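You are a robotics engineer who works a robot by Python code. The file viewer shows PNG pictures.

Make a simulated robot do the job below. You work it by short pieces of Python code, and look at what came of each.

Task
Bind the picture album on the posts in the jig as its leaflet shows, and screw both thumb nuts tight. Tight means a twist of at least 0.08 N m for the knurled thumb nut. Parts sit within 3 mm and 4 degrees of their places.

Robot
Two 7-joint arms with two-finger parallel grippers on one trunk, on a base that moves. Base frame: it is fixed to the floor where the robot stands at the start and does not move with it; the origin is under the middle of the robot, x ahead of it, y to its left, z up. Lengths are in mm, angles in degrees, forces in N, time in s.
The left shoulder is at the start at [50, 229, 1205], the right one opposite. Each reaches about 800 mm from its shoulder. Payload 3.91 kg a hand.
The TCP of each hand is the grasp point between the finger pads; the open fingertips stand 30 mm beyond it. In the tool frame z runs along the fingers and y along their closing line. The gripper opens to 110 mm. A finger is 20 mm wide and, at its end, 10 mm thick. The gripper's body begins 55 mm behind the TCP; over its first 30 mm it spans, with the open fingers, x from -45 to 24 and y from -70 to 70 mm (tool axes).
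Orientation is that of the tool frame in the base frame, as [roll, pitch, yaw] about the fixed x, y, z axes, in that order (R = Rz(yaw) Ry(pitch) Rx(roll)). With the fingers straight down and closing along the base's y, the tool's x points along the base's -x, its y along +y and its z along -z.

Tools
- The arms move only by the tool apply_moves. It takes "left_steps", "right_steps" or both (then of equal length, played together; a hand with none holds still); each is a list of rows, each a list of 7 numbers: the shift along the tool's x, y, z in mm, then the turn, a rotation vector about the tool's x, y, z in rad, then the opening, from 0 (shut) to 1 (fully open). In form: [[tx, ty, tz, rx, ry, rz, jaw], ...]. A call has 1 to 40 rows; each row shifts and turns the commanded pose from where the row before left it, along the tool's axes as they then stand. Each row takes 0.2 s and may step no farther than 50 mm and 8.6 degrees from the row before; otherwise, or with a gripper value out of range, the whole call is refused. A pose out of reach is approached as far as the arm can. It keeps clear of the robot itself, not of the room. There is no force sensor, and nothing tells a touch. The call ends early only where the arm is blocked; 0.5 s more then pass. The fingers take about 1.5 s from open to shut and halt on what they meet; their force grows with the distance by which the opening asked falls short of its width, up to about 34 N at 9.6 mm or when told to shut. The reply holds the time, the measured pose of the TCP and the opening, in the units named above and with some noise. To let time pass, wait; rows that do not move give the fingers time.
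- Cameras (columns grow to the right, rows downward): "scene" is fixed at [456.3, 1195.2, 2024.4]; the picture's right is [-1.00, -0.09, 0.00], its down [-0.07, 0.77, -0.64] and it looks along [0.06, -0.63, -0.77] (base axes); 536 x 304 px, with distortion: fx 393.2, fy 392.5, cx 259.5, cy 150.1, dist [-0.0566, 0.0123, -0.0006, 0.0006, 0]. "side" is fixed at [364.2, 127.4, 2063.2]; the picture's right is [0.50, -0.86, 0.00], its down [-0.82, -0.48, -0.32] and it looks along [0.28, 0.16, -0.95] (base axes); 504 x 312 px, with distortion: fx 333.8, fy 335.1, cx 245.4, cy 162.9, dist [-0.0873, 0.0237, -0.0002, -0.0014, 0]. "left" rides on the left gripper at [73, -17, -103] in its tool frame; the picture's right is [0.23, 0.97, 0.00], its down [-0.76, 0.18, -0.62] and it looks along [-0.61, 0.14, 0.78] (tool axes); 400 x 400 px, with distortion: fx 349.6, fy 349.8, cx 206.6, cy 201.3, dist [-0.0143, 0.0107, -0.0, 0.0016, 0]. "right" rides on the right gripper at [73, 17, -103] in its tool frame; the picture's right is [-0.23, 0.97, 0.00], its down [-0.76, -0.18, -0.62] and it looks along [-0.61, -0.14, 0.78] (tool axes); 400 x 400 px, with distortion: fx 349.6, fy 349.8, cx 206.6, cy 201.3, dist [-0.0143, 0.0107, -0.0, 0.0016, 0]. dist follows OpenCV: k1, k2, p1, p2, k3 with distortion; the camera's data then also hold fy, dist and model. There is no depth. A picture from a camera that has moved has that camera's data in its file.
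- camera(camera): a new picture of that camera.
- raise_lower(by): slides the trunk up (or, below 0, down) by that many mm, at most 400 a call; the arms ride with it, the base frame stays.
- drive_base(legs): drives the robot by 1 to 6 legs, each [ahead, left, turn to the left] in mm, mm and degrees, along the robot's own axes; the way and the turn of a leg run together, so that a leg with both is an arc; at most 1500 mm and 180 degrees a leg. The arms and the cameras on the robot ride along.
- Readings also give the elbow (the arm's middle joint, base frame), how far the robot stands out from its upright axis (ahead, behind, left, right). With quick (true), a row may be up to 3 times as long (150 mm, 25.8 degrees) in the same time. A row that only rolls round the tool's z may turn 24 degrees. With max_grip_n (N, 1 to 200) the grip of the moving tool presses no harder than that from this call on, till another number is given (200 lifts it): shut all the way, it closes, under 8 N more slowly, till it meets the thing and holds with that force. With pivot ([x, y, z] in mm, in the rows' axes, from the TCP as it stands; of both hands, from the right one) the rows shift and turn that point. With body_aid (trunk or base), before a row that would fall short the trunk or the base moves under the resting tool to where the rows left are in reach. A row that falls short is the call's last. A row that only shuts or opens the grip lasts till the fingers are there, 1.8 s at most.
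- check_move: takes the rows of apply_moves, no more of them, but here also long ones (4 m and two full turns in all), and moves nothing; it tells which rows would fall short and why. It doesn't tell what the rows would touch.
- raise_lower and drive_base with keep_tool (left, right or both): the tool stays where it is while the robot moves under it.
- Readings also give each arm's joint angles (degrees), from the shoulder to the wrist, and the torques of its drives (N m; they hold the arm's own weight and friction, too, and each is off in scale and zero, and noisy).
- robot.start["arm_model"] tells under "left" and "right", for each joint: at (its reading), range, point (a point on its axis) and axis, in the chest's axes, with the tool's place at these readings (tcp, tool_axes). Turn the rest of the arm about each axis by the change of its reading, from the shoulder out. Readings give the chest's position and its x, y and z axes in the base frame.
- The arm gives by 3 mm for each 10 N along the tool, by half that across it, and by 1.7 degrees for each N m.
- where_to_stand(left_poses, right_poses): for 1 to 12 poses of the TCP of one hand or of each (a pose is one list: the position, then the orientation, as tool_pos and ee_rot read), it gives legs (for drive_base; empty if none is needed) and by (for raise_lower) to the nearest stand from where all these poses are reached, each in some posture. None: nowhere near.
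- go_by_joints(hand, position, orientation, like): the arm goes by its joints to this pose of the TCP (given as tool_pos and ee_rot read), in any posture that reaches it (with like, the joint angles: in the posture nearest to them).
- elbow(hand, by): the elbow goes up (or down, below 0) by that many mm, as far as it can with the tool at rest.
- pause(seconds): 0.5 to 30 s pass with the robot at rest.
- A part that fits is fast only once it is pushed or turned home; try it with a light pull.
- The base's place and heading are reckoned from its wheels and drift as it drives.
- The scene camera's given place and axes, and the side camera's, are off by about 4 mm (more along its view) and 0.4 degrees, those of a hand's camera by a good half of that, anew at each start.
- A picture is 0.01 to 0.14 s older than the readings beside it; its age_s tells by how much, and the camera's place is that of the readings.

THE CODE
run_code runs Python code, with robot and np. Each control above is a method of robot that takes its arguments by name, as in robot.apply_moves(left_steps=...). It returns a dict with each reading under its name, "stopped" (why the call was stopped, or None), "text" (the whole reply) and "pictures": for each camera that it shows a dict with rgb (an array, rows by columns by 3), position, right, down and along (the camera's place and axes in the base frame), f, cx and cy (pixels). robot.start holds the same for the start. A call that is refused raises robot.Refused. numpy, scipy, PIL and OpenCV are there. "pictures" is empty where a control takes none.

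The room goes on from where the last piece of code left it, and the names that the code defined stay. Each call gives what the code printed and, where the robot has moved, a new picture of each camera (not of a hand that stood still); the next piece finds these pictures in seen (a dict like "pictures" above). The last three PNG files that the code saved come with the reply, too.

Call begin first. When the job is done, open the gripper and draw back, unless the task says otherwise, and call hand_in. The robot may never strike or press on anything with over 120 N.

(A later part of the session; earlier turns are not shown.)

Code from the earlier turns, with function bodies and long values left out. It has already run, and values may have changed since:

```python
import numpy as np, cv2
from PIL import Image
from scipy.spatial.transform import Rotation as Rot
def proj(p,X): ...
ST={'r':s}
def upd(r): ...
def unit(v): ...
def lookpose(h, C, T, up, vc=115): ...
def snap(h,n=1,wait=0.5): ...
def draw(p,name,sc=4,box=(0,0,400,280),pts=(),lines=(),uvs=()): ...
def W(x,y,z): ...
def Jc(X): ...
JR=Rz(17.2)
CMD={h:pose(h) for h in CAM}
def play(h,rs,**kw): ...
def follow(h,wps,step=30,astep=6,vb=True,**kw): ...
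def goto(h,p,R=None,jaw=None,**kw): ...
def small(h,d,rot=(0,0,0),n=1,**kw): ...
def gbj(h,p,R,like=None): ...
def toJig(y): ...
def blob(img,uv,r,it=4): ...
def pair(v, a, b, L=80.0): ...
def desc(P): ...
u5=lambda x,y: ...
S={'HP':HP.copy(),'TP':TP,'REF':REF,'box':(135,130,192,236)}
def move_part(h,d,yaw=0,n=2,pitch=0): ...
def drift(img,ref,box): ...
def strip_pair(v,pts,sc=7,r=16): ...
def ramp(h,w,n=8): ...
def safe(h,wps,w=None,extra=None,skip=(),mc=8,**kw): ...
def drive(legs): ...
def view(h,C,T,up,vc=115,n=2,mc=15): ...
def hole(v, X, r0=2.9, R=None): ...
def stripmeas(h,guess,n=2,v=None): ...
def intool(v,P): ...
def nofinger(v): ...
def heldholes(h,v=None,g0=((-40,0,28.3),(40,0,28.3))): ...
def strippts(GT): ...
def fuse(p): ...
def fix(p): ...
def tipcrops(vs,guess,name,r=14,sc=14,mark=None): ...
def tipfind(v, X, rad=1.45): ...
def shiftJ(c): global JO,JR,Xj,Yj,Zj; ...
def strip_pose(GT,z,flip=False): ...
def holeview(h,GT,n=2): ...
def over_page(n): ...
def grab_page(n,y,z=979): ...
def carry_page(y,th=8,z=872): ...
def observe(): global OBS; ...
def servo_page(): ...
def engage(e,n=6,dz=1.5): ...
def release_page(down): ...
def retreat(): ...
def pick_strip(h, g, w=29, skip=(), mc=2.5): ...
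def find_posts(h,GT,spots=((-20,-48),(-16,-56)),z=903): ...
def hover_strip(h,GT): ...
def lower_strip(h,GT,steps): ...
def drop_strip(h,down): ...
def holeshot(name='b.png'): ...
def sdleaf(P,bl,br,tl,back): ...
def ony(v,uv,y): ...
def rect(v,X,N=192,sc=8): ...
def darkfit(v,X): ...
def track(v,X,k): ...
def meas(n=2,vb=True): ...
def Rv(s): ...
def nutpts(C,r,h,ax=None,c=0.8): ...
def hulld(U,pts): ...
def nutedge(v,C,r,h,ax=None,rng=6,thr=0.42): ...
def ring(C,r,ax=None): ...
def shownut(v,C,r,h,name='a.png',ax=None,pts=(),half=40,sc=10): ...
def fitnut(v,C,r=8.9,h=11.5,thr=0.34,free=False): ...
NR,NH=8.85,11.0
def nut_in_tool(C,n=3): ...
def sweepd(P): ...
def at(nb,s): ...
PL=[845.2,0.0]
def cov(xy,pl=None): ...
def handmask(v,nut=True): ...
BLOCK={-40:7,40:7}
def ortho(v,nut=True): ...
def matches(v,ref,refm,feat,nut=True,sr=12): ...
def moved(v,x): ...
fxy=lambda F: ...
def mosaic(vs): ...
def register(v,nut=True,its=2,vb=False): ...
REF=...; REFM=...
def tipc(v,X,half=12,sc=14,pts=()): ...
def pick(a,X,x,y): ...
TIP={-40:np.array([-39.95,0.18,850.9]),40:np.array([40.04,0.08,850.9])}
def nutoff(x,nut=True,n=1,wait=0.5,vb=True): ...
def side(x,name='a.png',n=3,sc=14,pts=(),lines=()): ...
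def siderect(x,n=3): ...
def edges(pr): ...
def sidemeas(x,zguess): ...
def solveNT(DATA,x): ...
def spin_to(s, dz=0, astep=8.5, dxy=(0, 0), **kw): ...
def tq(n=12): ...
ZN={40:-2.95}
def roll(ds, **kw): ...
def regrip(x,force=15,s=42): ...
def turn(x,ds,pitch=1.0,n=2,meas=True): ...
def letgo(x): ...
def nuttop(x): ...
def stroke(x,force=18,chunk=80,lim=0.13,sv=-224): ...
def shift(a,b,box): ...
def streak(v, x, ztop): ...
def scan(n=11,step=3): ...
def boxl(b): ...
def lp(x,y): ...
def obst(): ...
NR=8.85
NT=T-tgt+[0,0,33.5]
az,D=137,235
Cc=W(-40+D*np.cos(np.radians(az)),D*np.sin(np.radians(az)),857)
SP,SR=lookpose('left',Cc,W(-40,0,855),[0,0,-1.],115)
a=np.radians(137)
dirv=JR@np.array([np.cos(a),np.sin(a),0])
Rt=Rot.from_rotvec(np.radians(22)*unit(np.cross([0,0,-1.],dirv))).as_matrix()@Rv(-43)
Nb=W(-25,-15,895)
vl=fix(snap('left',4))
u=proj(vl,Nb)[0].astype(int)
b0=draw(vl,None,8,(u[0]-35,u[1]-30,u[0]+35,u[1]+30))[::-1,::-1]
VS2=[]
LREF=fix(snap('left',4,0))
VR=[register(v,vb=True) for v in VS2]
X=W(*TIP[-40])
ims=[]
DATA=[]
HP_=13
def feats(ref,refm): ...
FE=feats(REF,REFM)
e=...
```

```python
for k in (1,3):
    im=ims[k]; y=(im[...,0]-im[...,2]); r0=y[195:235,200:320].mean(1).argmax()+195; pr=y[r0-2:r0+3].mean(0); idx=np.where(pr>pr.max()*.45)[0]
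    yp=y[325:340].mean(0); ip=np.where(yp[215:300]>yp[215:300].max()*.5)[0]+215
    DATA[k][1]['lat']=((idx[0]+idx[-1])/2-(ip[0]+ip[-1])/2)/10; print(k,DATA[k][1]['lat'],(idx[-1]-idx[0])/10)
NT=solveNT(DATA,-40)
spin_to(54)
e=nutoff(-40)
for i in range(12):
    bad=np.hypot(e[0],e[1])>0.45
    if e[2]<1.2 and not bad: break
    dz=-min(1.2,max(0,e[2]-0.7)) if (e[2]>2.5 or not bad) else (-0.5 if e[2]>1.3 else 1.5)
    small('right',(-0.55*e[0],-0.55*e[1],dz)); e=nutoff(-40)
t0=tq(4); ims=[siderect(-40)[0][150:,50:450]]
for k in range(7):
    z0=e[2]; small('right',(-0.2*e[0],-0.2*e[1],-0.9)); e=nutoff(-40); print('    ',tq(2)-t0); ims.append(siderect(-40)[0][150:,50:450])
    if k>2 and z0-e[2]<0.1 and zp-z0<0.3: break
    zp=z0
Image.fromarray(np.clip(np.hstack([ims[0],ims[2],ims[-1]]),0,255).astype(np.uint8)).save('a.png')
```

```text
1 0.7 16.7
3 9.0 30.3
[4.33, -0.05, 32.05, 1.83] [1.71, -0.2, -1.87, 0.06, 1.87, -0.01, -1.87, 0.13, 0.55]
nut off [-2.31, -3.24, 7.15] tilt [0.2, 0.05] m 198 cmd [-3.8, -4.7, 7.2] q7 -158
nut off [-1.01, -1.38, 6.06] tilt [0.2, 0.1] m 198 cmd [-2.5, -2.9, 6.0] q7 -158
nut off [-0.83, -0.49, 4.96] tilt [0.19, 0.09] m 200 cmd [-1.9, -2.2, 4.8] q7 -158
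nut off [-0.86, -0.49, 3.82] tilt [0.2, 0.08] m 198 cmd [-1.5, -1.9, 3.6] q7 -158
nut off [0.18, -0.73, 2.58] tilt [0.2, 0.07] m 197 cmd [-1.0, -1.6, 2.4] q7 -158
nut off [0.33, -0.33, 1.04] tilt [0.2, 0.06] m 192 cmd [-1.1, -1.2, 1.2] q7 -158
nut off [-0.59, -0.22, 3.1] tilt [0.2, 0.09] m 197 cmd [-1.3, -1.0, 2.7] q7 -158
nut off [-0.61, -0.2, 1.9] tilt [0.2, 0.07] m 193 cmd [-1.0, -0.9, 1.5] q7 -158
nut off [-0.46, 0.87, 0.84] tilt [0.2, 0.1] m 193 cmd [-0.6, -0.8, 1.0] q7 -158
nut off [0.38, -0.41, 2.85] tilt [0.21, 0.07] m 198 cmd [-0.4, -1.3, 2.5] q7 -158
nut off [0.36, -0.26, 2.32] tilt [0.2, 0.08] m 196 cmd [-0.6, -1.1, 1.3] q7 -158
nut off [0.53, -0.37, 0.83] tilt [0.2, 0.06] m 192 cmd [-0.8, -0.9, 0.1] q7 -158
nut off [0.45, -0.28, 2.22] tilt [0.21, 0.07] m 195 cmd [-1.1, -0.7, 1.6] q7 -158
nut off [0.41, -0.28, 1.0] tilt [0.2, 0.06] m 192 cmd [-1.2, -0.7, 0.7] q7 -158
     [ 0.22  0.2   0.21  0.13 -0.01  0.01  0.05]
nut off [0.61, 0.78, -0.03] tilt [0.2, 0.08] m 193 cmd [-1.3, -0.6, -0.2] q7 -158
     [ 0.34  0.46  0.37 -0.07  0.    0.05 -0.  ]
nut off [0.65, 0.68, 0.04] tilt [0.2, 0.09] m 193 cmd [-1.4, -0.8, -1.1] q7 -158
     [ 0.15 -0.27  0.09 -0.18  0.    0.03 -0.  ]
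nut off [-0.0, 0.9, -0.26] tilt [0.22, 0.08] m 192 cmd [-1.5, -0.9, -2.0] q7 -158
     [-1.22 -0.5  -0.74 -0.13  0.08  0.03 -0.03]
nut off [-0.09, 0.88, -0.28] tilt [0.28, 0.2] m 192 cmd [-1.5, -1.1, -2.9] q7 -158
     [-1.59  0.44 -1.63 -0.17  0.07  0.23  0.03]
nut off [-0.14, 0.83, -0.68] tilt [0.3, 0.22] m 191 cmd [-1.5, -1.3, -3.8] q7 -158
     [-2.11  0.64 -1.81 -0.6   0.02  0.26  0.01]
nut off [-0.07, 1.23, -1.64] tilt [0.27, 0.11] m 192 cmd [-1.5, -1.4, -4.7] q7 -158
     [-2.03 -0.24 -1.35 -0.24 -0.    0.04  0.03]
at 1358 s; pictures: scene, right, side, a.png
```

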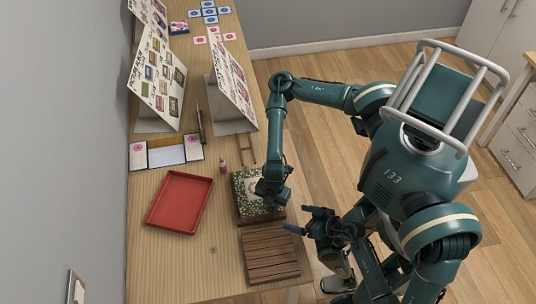

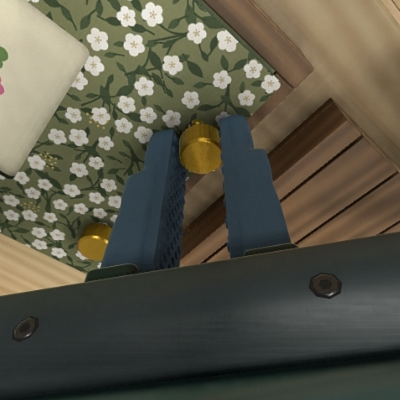

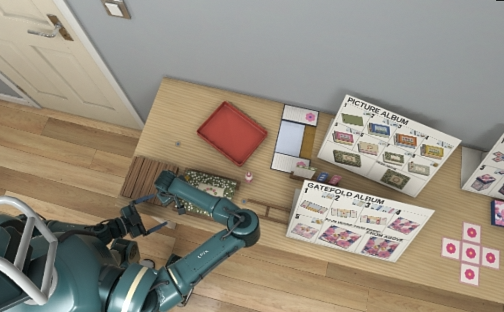

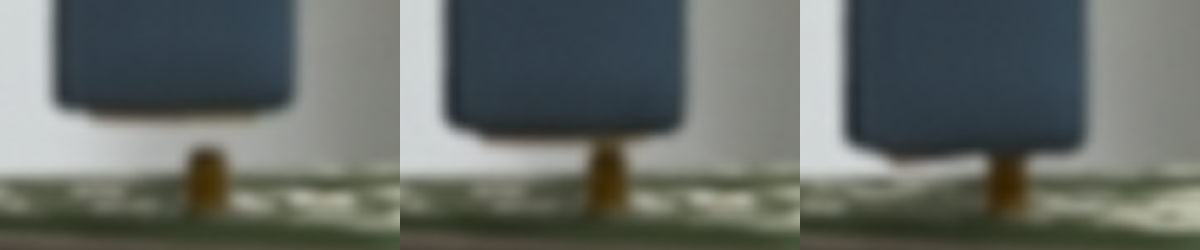

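```python
small('right',(0,0,14),n=7); upd(robot.pause(seconds=0.5)); print(ST['r']['right_gripper_width'])
NT=np.array([0.9,0,32.05]); e=nutoff(-40)
a1=siderect(-40)[0]; v=S['vr']; a2=shownut(v,v['tp']+v['tR']@NT,9,NH,None,half=40,sc=10)
Image.fromarray(np.hstack([np.array(Image.fromarray(np.clip(a1,0,255).astype(np.uint8)).resize((1000,800))),a2])).save('a.png')
```

```text
16.9
nut off [2.24, 3.12, 9.61] tilt [0.21, 0.06] m 205 cmd [0.5, 1.4, 9.3] q7 -158
at 1362 s; pictures: scene, right, side, a.png
```

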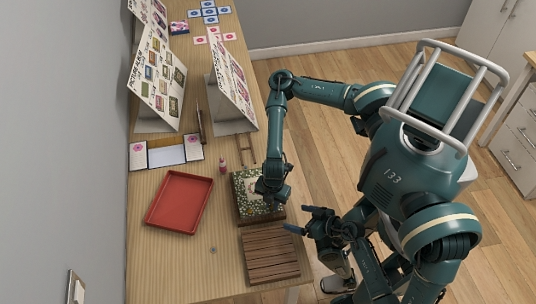

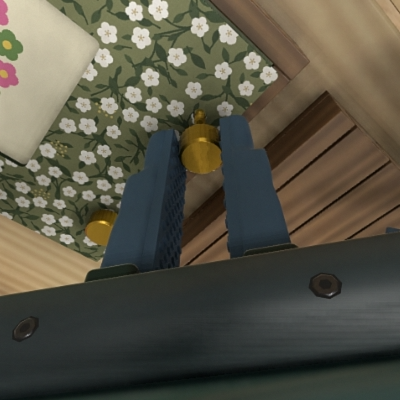

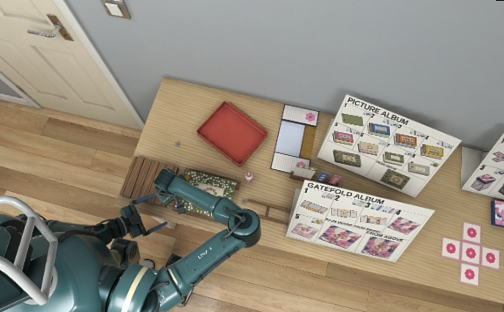

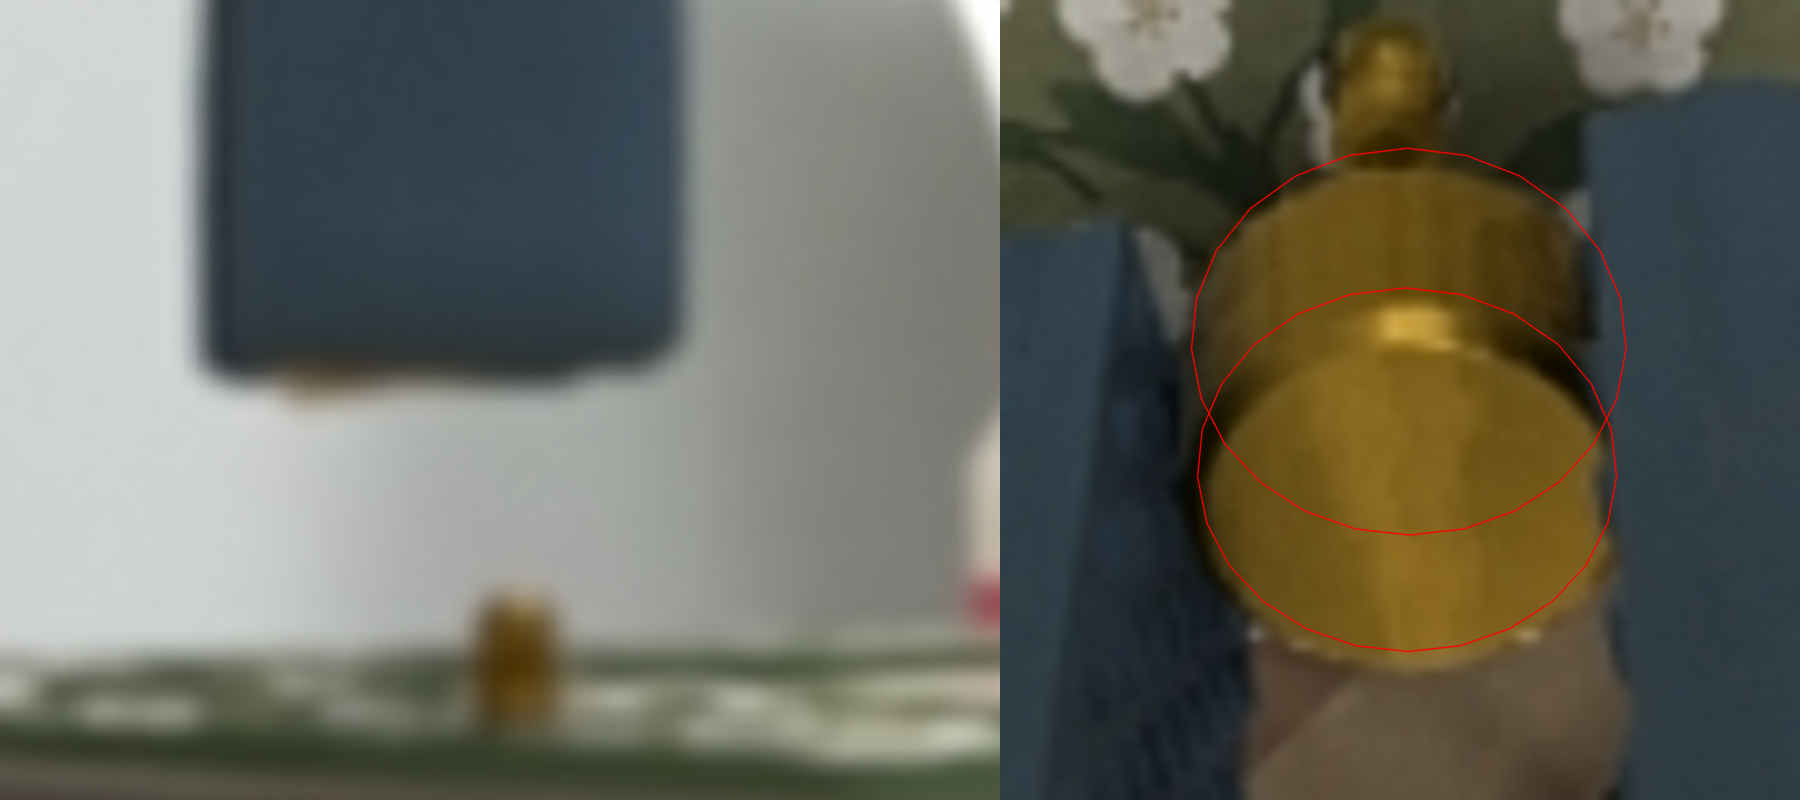

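```python
TIP[0]=np.array([-3.,-2.,PL[0]])
small('right',(0,0,6),n=2); spin_to(-223)
p,R=CMD['right']; e=nutoff(0); small('right',(-e[0],-e[1],0),n=6); e=nutoff(0); small('right',(-e[0]*.5,-e[1]*.5,3-e[2]),n=8); e=nutoff(0)
for k in range(5):
    if e[2]<0.5: break
    small('right',(0,0,-min(1.0,e[2]))); e=nutoff(0)
a1=siderect(0)[0]
ramp('right',15,2); ramp('right',28,10); upd(robot.pause(seconds=1.0)); e=nutoff(0); a2=siderect(0)[0]
Image.fromarray(np.clip(np.hstack([a1,a2]),0,255).astype(np.uint8)).resize((1500,600)).save('a.png')
v=S['vr']; C3,r,h,pts,m=fitnut(v,W(*TIP[0]),NR,NH,thr=.4); print(Jc(C3),intool(v,C3),len(pts),m); shownut(v,C3,9,NH,'b.png',pts=pts);
```

```text
nut off [-35.34, 4.58, 21.26] tilt [-0.17, 0.13] m 139 cmd [-36.5, 3.8, 21.3] q7 113
nut off [0.56, 0.81, 21.69] tilt [-0.16, 0.08] m 166 cmd [-1.2, -0.8, 21.3] q7 108
nut off [-0.22, 0.47, 3.01] tilt [-0.17, 0.1] m 145 cmd [-1.5, -1.2, 2.6] q7 107
nut off [-0.24, 0.47, 1.9] tilt [-0.15, 0.08] m 144 cmd [-1.5, -1.2, 1.6] q7 107
nut off [-0.27, 0.52, 0.79] tilt [-0.16, 0.08] m 143 cmd [-1.5, -1.2, 0.6] q7 107
nut off [-0.23, 0.5, 0.85] tilt [-0.15, 0.08] m 144 cmd [-1.5, -1.2, -0.2] q7 107
nut off [-0.25, 0.49, -0.11] tilt [-0.18, 0.08] m 145 cmd [-1.5, -1.2, -1.1] q7 107
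nut off [-0.23, 0.53, -0.23] tilt [-0.17, 0.08] m 131 cmd [-1.5, -1.2, -1.1] q7 107
[ -2.64  -1.72 844.93] [ 1.5  -0.21 31.81] 65 0.31603065805842334
at 1383 s; pictures: scene, right, side, a.png, b.png
```

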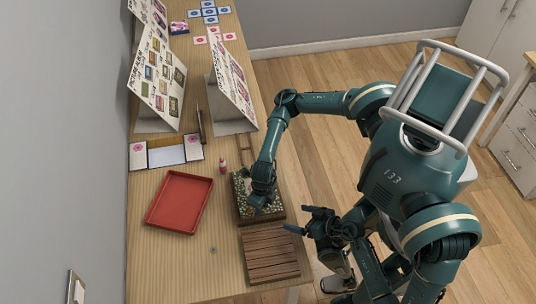

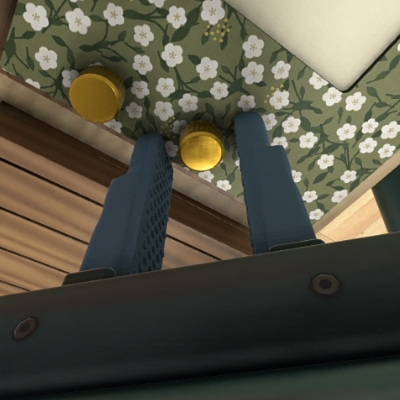

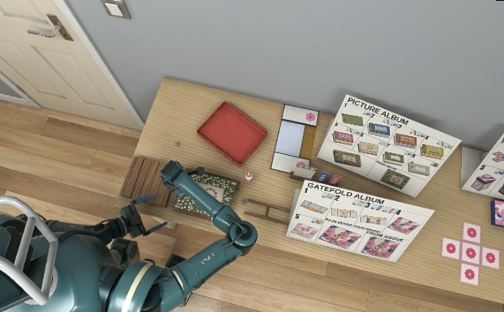

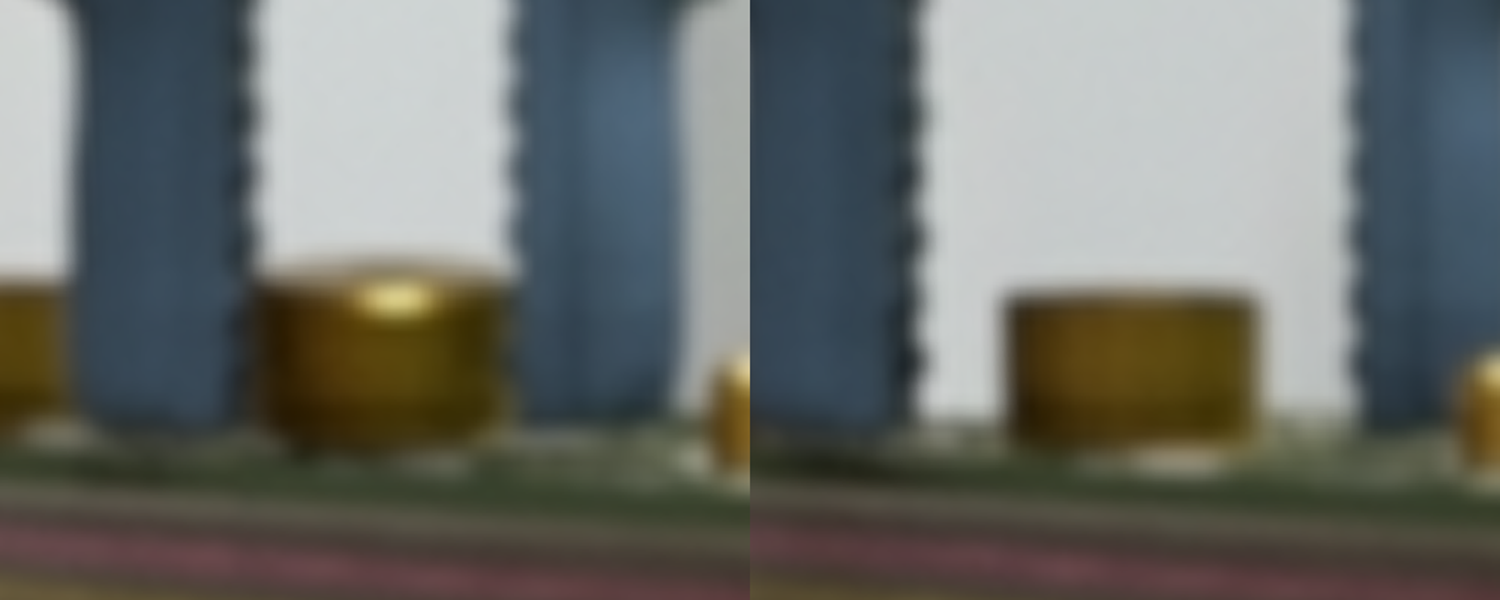

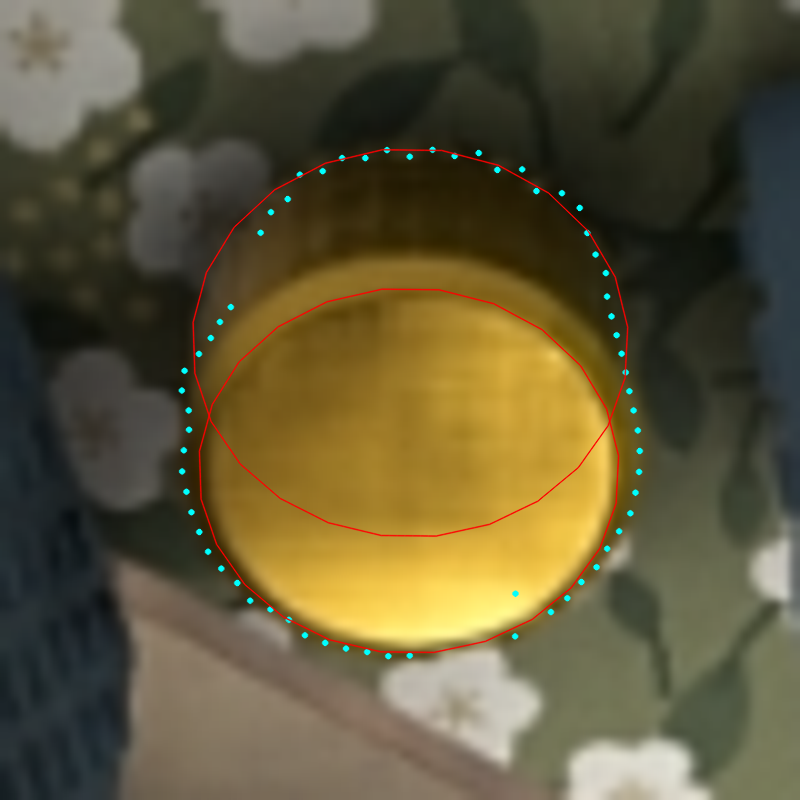

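```python
TIP[0]=Jc(C3); NT=np.array([0,0,33.5]); ZN[0]=0
e0=regrip(0,18,s=-223); v=S['vr']; NT=intool(v,W(*TIP[0])); NT[1]=-0.05; print(NT)
small('right',(0,0,16),n=6); e=nutoff(-40); small('right',(-e[0],-e[1],0),n=6); e=nutoff(-40); small('right',(-e[0]*.6,-e[1]*.6,6-e[2]),n=3)
ims=[];DATA=[]
for s in (-223,-133,-43,47):
    if s!=S['spin']: spin_to(s)
    e=nutoff(-40); m,ex,im=sidemeas(-40,e[2]+.5); ims.append(im); print(s,{k:float(x) for k,x in m.items()},'pred lat',round(e@ex,2)); DATA.append((S['vr'],m,ex))
Image.fromarray(np.clip(np.vstack([np.hstack(ims[:2]),np.hstack(ims[2:])]),0,255).astype(np.uint8)).save('a.png')
print(NT,solveNT(DATA,-40))
```

```text
centred [ 0.57 -0.5   0.37] 4
nut off [-0.24, 0.62, 0.5] tilt [-0.16, 0.06] m 145 cmd [-1.3, -0.5, -0.5] q7 107
w 17.2
[ 0.6  -0.05 34.  ]
nut off [38.1, -1.73, 10.09] tilt [-0.15, 0.02] m 160 cmd [36.6, -3.0, 9.0] q7 108
nut off [1.17, -0.5, 9.1] tilt [-0.16, 0.1] m 146 cmd [-1.5, -1.3, 9.0] q7 113
nut off [0.06, -0.11, 7.57] tilt [-0.14, 0.08] m 144 cmd [-2.2, -1.0, 5.9] q7 113
-223 {'lat': 0.1, 'gap': 7.2, 'dia': 17.3, 'post': 3.9} pred lat 0.04
nut off [-0.73, -0.09, 6.59] tilt [-0.49, -0.18] m 108 cmd [-2.2, -1.0, 5.9] q7 26
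-133 {'lat': 0.45, 'gap': 6.5, 'dia': 16.8, 'post': 3.9} pred lat 0.56
nut off [-0.35, -0.31, 6.94] tilt [-0.06, 0.02] m 29 cmd [-2.2, -1.0, 5.9] q7 -63
-43 {'lat': 0.65, 'gap': 6.6, 'dia': 17.3, 'post': 3.8} pred lat 0.46
nut off [-0.33, -0.66, 6.55] tilt [-0.04, 0.25] m 186 cmd [-2.2, -1.0, 5.9] q7 -152
47 {'lat': 0.8, 'gap': 6.4, 'dia': 17.2, 'post': 3.8} pred lat 0.71
[0.7, -0.11, 34.94, 0.05] [-0.07, 0.13, 0.07, -0.15, -0.07, 0.11, 0.07, -0.09, 0.02]
[ 0.6  -0.05 34.  ] [ 0.7  -0.11 34.94]
at 1405 s; pictures: scene, right, side, a.png
```

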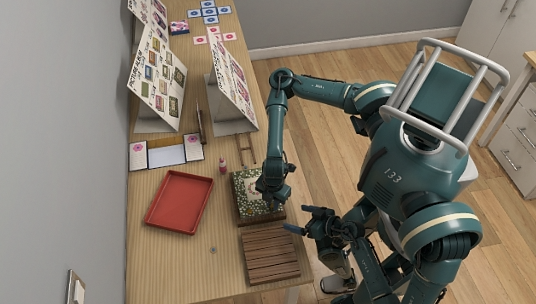

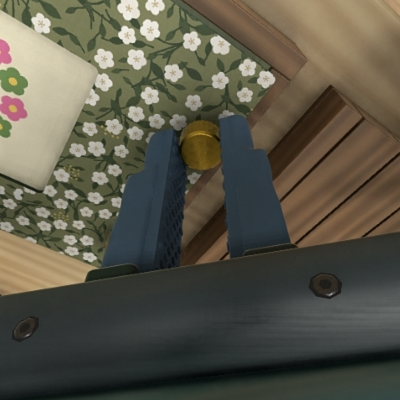

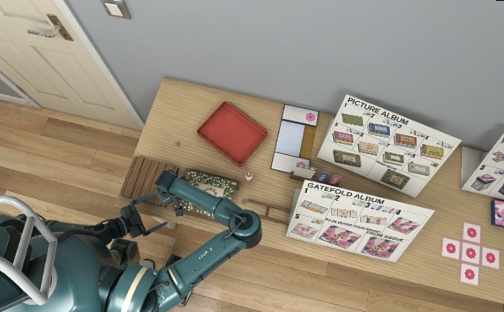

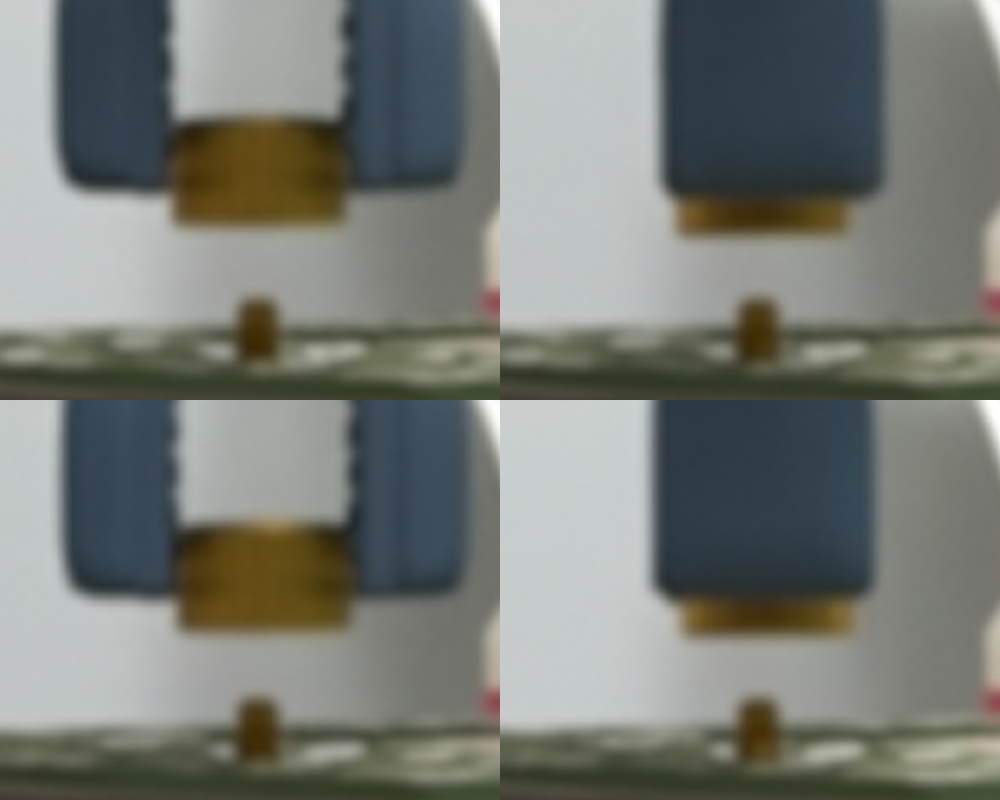

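```python
NT=np.array([0.68,-0.1,34.4])
spin_to(54); e=nutoff(-40)
for i in range(12):
    bad=np.hypot(e[0],e[1])>0.6
    if e[2]<1.4 and not bad: break
    dz=-min(1.2,max(0,e[2]-0.7)) if (e[2]>2.5 or not bad) else (-0.5 if e[2]>1.4 else 1.5)
    small('right',(-0.5*e[0],-0.5*e[1],dz)); e=nutoff(-40)
Image.fromarray(np.clip(siderect(-40)[0],0,255).astype(np.uint8)).resize((1000,800)).save('a.png')
```

```text
nut off [-0.29, -0.71, 6.29] tilt [-0.06, 0.26] m 200 cmd [-2.2, -1.1, 5.5] q7 -158
nut off [-0.13, 0.31, 6.18] tilt [-0.07, 0.26] m 202 cmd [-2.1, -0.7, 4.3] q7 -158
nut off [-0.09, 0.29, 4.64] tilt [-0.07, 0.23] m 201 cmd [-2.0, -0.9, 3.1] q7 -158
nut off [-0.13, 0.33, 3.53] tilt [-0.07, 0.26] m 200 cmd [-2.0, -1.0, 1.9] q7 -158
nut off [-0.13, -0.01, 1.73] tilt [-0.06, 0.26] m 197 cmd [-1.9, -1.2, 0.7] q7 -158
nut off [-0.16, 0.03, 0.65] tilt [-0.06, 0.25] m 195 cmd [-1.8, -1.2, -0.3] q7 -158
at 1411 s; pictures: scene, right, side, a.png
```

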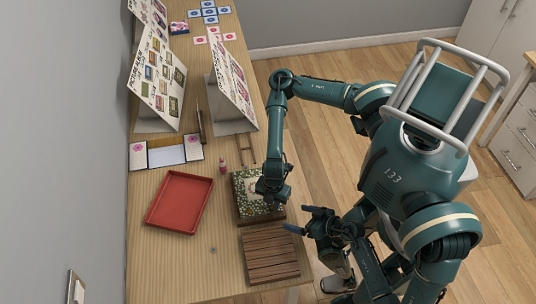

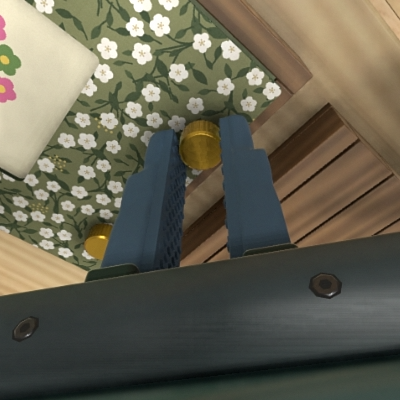

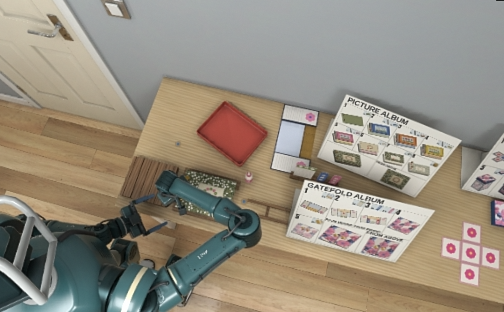

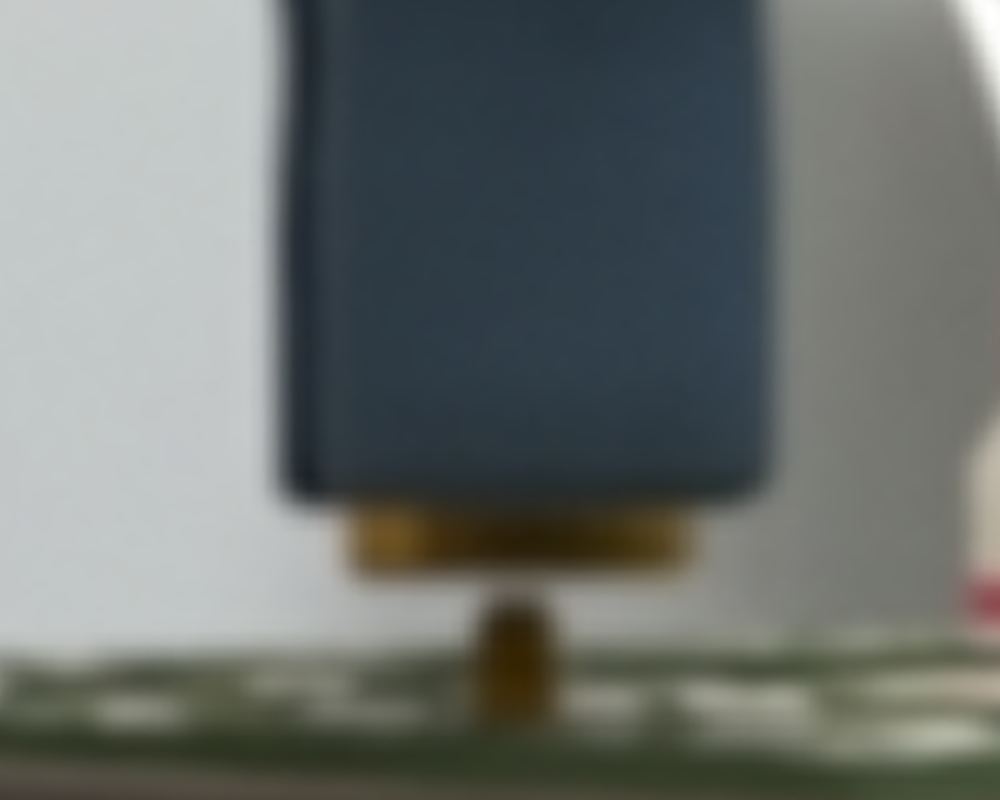

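```python
t0=tq(3); ims=[]
for k in range(5):
    small('right',(-0.15*e[0],-0.15*e[1],-0.95)); e=nutoff(-40); print('    ',tq(2)-t0)
ims.append(siderect(-40)[0])
if e[2]<-1.6:
    for s in (0,-60,-120,-180,-223,-268):
        spin_to(s,dz=-0.1); e=nutoff(-40); print('    ',tq(2)-t0,ST['r']['right_gripper_width'])
        if s==-223: ims.append(siderect(-40)[0])
Image.fromarray(np.clip(np.hstack(ims),0,255).astype(np.uint8)).save('a.png')
```

```text
nut off [-0.17, 0.03, -0.43] tilt [-0.06, 0.24] m 195 cmd [-1.8, -1.2, -1.3] q7 -158
     [-0.26  0.12 -0.38 -0.21 -0.01  0.01  0.01]
nut off [-0.23, 0.14, -1.35] tilt [0.12, 0.25] m 191 cmd [-1.8, -1.2, -2.2] q7 -158
     [-0.94 -0.06 -0.77  0.84  0.59  0.11  0.04]
nut off [0.14, 0.07, -2.17] tilt [0.04, 0.27] m 189 cmd [-1.8, -1.2, -3.2] q7 -158
     [-1.29 -0.15 -0.7   0.46  0.35 -0.04  0.01]
nut off [0.14, 0.07, -2.18] tilt [0.11, 0.25] m 190 cmd [-1.8, -1.2, -4.1] q7 -158
     [-2.17 -0.3  -1.42  0.8   0.53 -0.07  0.01]
nut off [0.14, 0.07, -2.17] tilt [0.13, 0.24] m 191 cmd [-1.8, -1.2, -5.1] q7 -158
     [-2.71 -0.42 -1.73  0.77  0.47 -0.13  0.03]
nut off [0.22, 0.0, -2.42] tilt [-0.02, 0.0] m 64 cmd [-1.8, -1.2, -5.2] q7 -106
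     [-2.45  0.53 -2.03 -0.02  0.2   0.12  0.08] 17.2
nut off [0.16, -0.07, -2.81] tilt [-0.04, -0.06] m 39 cmd [-1.8, -1.2, -5.3] q7 -46
     [-2.54  1.11 -1.89  0.07  0.21  0.17  0.05] 17.2
nut off [0.16, 0.07, -2.93] tilt [0.01, -0.07] m 99 cmd [-1.8, -1.2, -5.4] q7 12
     [-2.68  0.4  -1.43  0.46  0.09 -0.2   0.06] 17.2
nut off [0.09, 0.07, -3.23] tilt [0.01, 0.09] m 125 cmd [-1.8, -1.2, -5.5] q7 71
     [-2.09  1.12 -1.36  0.96  0.25  0.09  0.05] 17.2
nut off [0.14, 0.12, -3.31] tilt [0.3, 0.08] m 140 cmd [-1.8, -1.2, -5.6] q7 112
     [-3.29  0.74 -1.75  1.77  0.69  0.11  0.06] 17.2
nut off [0.17, 0.18, -3.52] tilt [0.16, 0.23] m 157 cmd [-1.8, -1.2, -5.7] q7 156
     [-3.54  1.28 -2.03  1.81  0.72  0.2   0.04] 17.2
at 1447 s; pictures: scene, right, side, a.png
```

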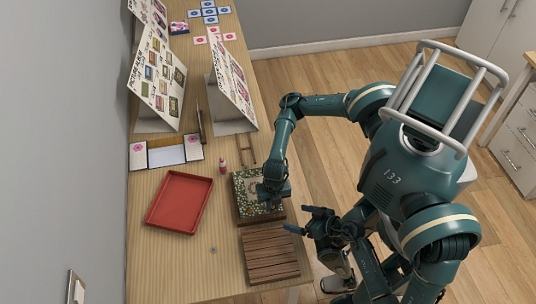

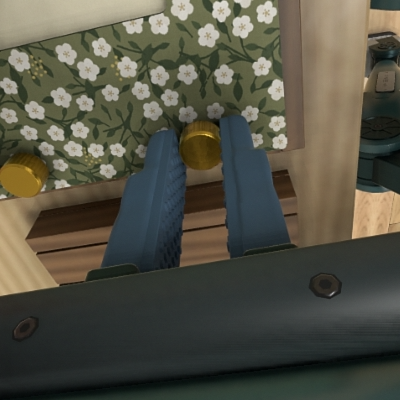

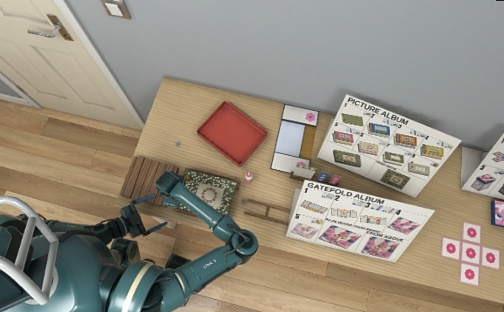

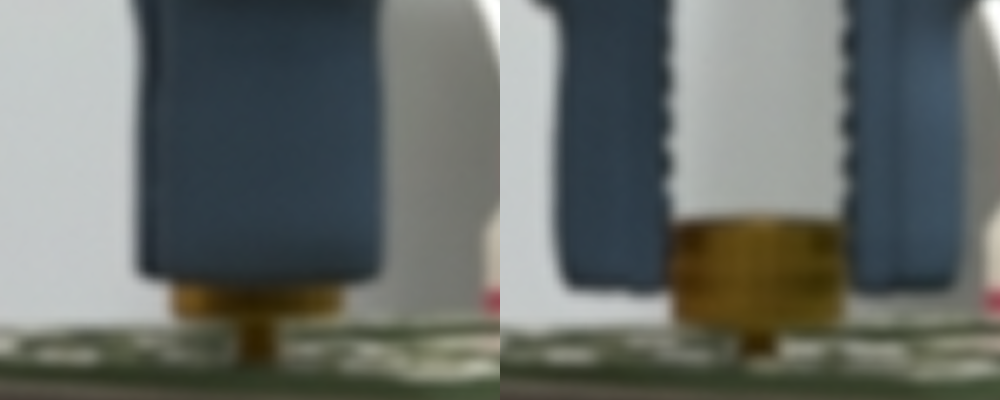

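```python
small('right',(0,0,3.3),n=3); e=nutoff(-40); print('    ',tq(2)-t0); z1=e[2]
small('right',(0,0,0.8),n=1); e=nutoff(-40); print('    ',tq(2)-t0)
small('right',(0,0,-2.2),n=2)
letgo(-40); TIP[-40]=TIP[-40]+[0.15,0.07,0]; BLOCK[-40]=7; roll(-223-S['spin']); upd(robot.pause(seconds=0.6)); e=nutoff(-40)
vA=snap('left',6,0); im,h=nuttop(-40); print(h)
Image.fromarray(np.clip(im,0,255).astype(np.uint8)).resize((1000,800)).save('a.png')
```

```text
nut off [0.15, 0.12, -3.43] tilt [-0.13, -0.31] m 158 cmd [-1.8, -1.2, -2.4] q7 156
     [-0.31  0.37  0.44  1.85  0.04 -0.13  0.  ]
nut off [0.14, 0.13, -3.44] tilt [-0.04, -0.37] m 158 cmd [-1.8, -1.2, -1.6] q7 156
     [-1.11  0.64 -0.23  2.36  0.52  0.04  0.05]
nut off [0.28, 0.66, -2.89] tilt [-0.13, 0.01] m 138 cmd [-1.5, -1.0, -3.8] q7 112
8.1
at 1456 s; pictures: scene, right, side, a.png
```

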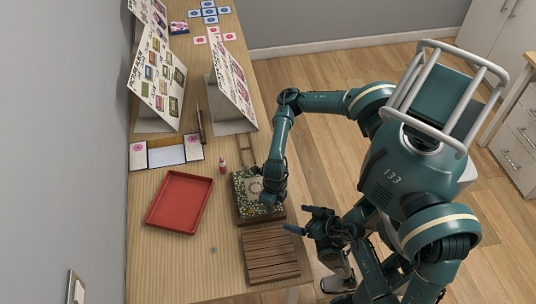

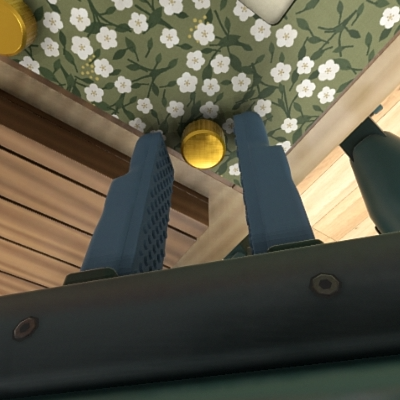

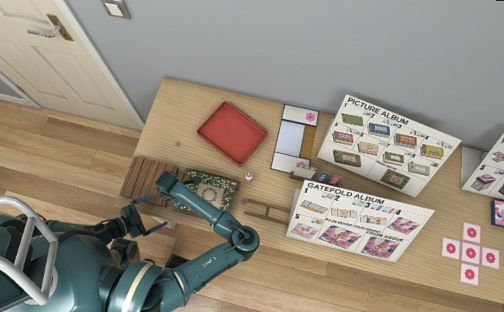

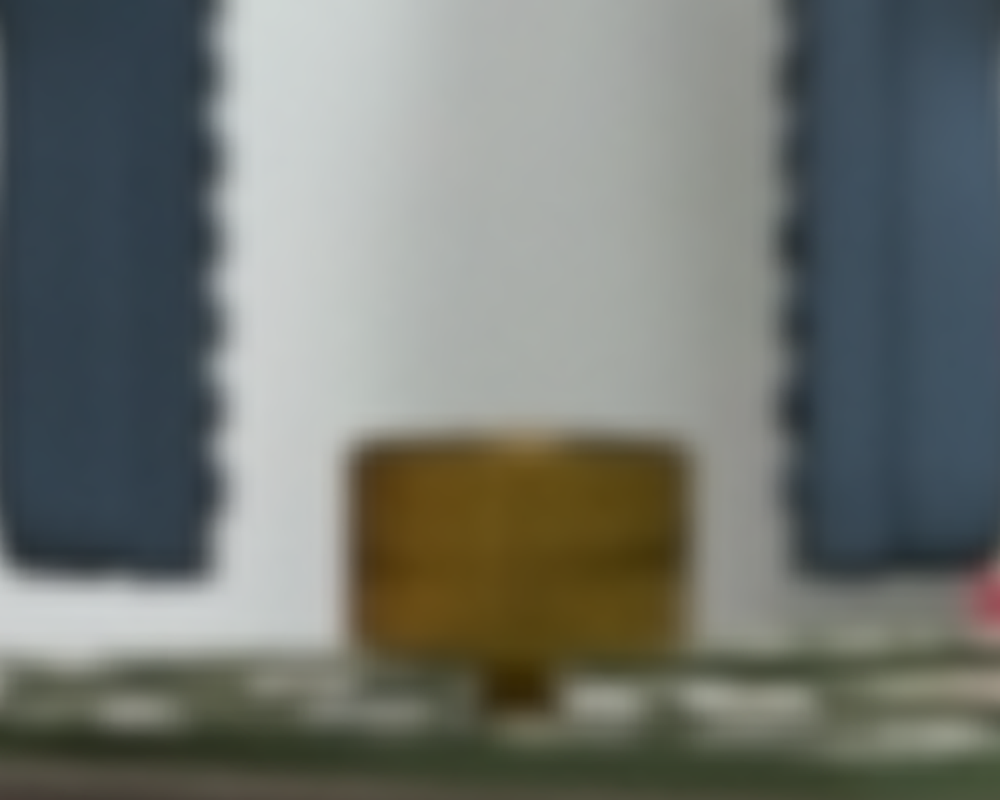

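```python
NT=np.array([0,-0.08,33.0]); ZN[-40]=-2.9; BLOCK[-40]=12
def stroke(x,force=18,chunk=80,lim=0.13,sv=-223,s0=52):
    e0=regrip(x,force,s=s0)
    for k in range(320//chunk):
        t,e=turn(x,chunk,pitch=0.8)
        if t>lim: break
    letgo(x); roll(sv-S['spin']); upd(robot.pause(seconds=0.5)); im,h=nuttop(x); ZN[x]=h-11.0; print('top over tip',h); return im
ims=[stroke(-40) for i in range(3)]
Image.fromarray(np.clip(np.hstack(ims),0,255).astype(np.uint8)).save('a.png')
```

```text
centred [-0.33 -0.31  0.26] 3
nut off [-0.32, -0.34, -2.67] tilt [0.15, 0.11] m 187 cmd [-2.3, -1.2, -3.6] q7 -156
w 17.3
spin -28 t7 [ 0.1  -0.05  0.03] off [-0.38  0.19 -2.93]
spin -108 t7 [0.09 0.01 0.06] off [ 0.11  0.44 -3.04]
spin -188 t7 [0.05 0.04 0.08] off [ 0.31 -0.02 -3.04]
spin -268 t7 [0.02 0.06 0.03] off [-0.04 -0.23 -3.18]
top over tip 7.4
centred [-0.24  0.02 -0.18] 2
nut off [-0.11, -0.02, -3.79] tilt [-0.03, 0.11] m 187 cmd [-2.1, -1.2, -5.3] q7 -157
w 17.3
spin -28 t7 [-0.02 -0.09  0.01] off [-0.19  0.1  -3.92]
spin -108 t7 [0.1  0.   0.04] off [-0.03  0.2  -3.96]
spin -188 t7 [0.03 0.02 0.03] off [-0.6   0.09 -4.02]
spin -268 t7 [ 0.04 -0.04 -0.03] off [-0.09  0.6  -4.17]
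top over tip 6.7
centred [0.17 0.12 0.09] 1
nut off [0.1, 0.23, -4.2] tilt [0.1, 0.04] m 186 cmd [-1.7, -1.5, -6.8] q7 -156
w 17.3
spin -28 t7 [ 0.02 -0.01  0.  ] off [ 0.21 -0.15 -4.38]
spin -108 t7 [ 0.05 -0.06 -0.02] off [-0.18 -0.29 -4.58]
spin -188 t7 [ 0.   -0.07  0.03] off [-0.38  0.07 -4.65]
spin -268 t7 [ 0.09 -0.02  0.03] off [-0.09  0.3  -4.81]
top over tip 6.1
at 1537 s; pictures: scene, side, a.png
```

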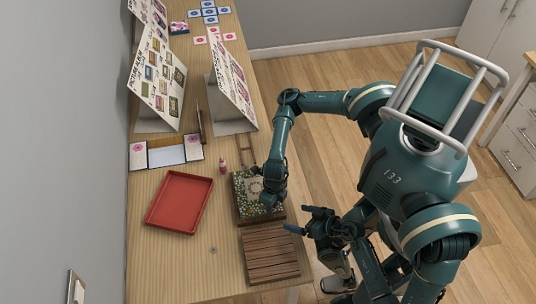

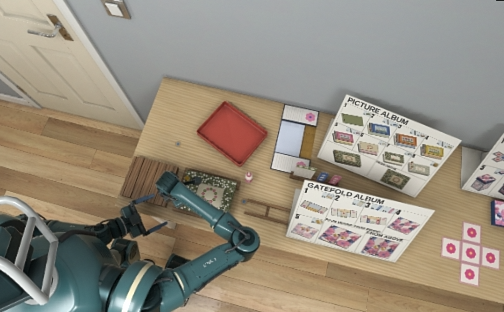

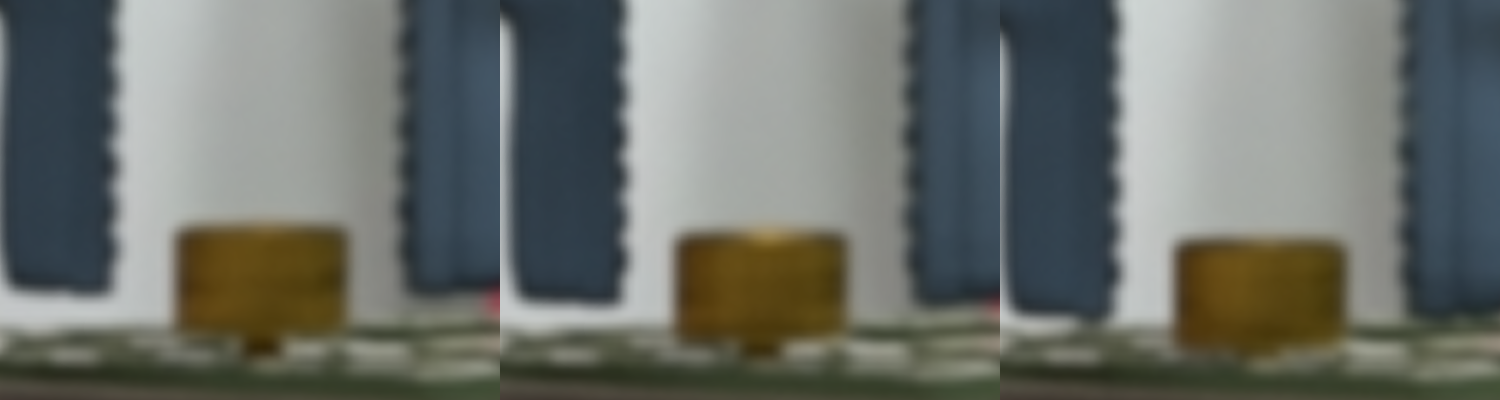

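```python
vB=snap('left',6,0)
e0=regrip(-40,18,s=52); turn(-40,80,pitch=0.8)
for k in range(16):
    spin_to(S['spin']-15,dz=-0.02); t=[ST['r']['right_joint torques'][6]]
    for i in range(2): t.append(upd(robot.pause(seconds=0.5))['right_joint torques'][6])
    print(S['spin'],t,ST['r']['right_gripper_width'])
e=nutoff(-40); letgo(-40); roll(-223-S['spin']); upd(robot.pause(seconds=0.8)); vC=snap('left',6,0); im,h=nuttop(-40); print(h)
def prog(a,b): print('stack',shift(a,b,(120,62,330,92)),'nut2 top',shift(a,b,(186,112,218,126)),'nut1 top',shift(a,b,(256,113,284,124)))
prog(vC,vB)
Image.fromarray(np.vstack([draw(x,None,8,(130,80,320,135))[::-1,::-1] for x in (vB,vC)])).save('a.png')
```

```text
centred [0.09 0.24 0.66] 0
nut off [0.11, 0.26, -4.31] tilt [0.14, -0.12] m 185 cmd [-1.7, -1.6, -7.5] q7 -156
w 17.6
spin -28 t7 [-0.03 -0.03 -0.05] off [ 0.27 -0.18 -4.5 ]
-43 [0.08, 0.04, 0.05] 17.6
-58 [0.09, -0.05, 0.04] 17.6
-73 [0.04, -0.03, 0.06] 17.6
-88 [0.06, 0.04, 0.01] 17.6
-103 [0.07, 0.05, 0.06] 17.1
-118 [0.03, 0.07, 0.11] 17.1
-133 [0.1, 0.17, 0.1] 17.1
-148 [0.0, -0.01, -0.04] 17.1
-163 [0.12, 0.03, 0.11] 17.2
-178 [-0.03, -0.08, 0.02] 17.2
-193 [0.13, 0.07, 0.07] 17.1
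-208 [-0.04, -0.01, 0.0] 17.3
-223 [0.17, 0.06, 0.1] 16.7
-238 [0.06, 0.03, 0.01] 17.0
-253 [0.11, 0.15, 0.13] 17.3
-268 [0.11, -0.05, 0.02] 17.1
nut off [-0.15, 0.57, -3.92] tilt [0.06, 0.08] m 150 cmd [-1.7, -1.6, -8.0] q7 156
5.5
stack [-0.12 -0.02] nut2 top [-0.29 -0.69] nut1 top [-0.38  0.  ]
at 1583 s; pictures: scene, side, a.png
```

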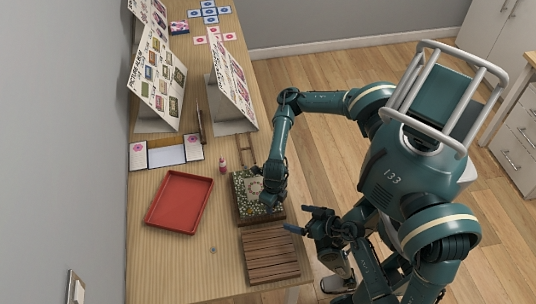

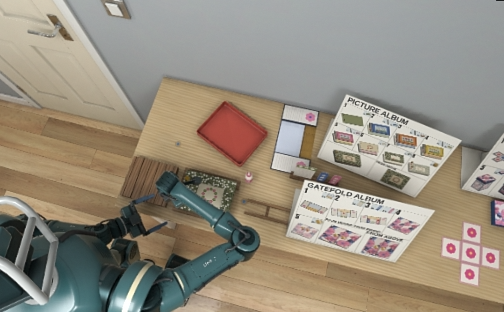

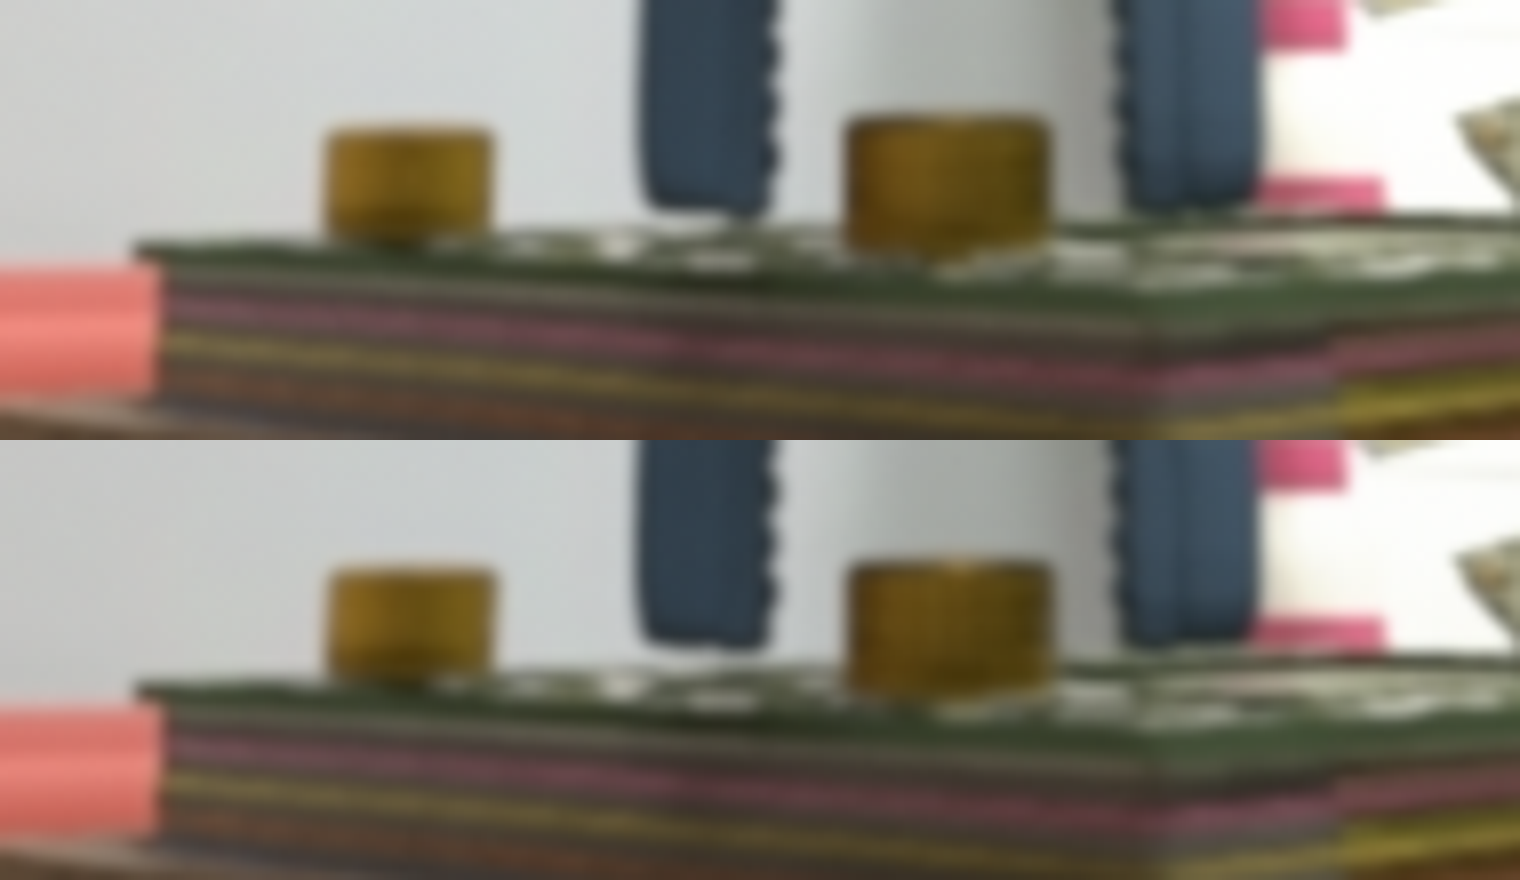

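```python
ZN[-40]=-5.3
e0=regrip(-40,200,s=-170)
z=np.mean([upd(robot.pause(seconds=0.5))['right_joint torques'][6] for i in range(4)]); print('before',z)
spin_to(S['spin']-40); print(ST['r']['right_joint torques'][6])
SC2=scan()
letgo(-40); roll(-223-S['spin']); upd(robot.pause(seconds=0.8)); vD=snap('left',6,0); prog(vD,vC)
Image.fromarray(np.vstack([draw(x,None,5,(20,50,320,150))[::-1,::-1] for x in (vC,vD)])).save('a.png')
```

```text
centred [-0.33  0.13  0.62] 1
nut off [-0.29, -0.02, -4.62] tilt [-0.05, -0.16] m 121 cmd [-1.7, -2.2, -8.4] q7 62
w 16.9
before 0.004999999999999998
0.1
-213 [0.01, 0.02, -0.03, 0.06] 0.017 102.8 16.9
-216 [0.16, 0.09, 0.07, 0.12] 0.093 105.4 16.9
-219 [0.25, 0.14, 0.17, 0.24] 0.183 108.3 16.8
-222 [0.25, 0.29, 0.28, 0.27] 0.28 111.0 16.9
-225 [0.34, 0.25, 0.3, 0.26] 0.27 114.0 16.9
-228 [0.27, 0.27, 0.22, 0.23] 0.24 116.8 16.5
-231 [0.16, 0.2, 0.19, 0.23] 0.207 119.7 16.6
-234 [0.13, 0.23, 0.14, 0.13] 0.167 122.7 16.6
-237 [0.1, 0.16, 0.12, 0.12] 0.133 125.4 16.5
-240 [0.1, 0.06, 0.09, 0.09] 0.08 128.4 16.5
-243 [0.08, 0.04, 0.03, 0.05] 0.04 131.7 16.4
stack [-0.15  0.01] nut2 top [-0.25 -0.01] nut1 top [-0.25  0.02]
at 1620 s; pictures: scene, side, a.png
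```

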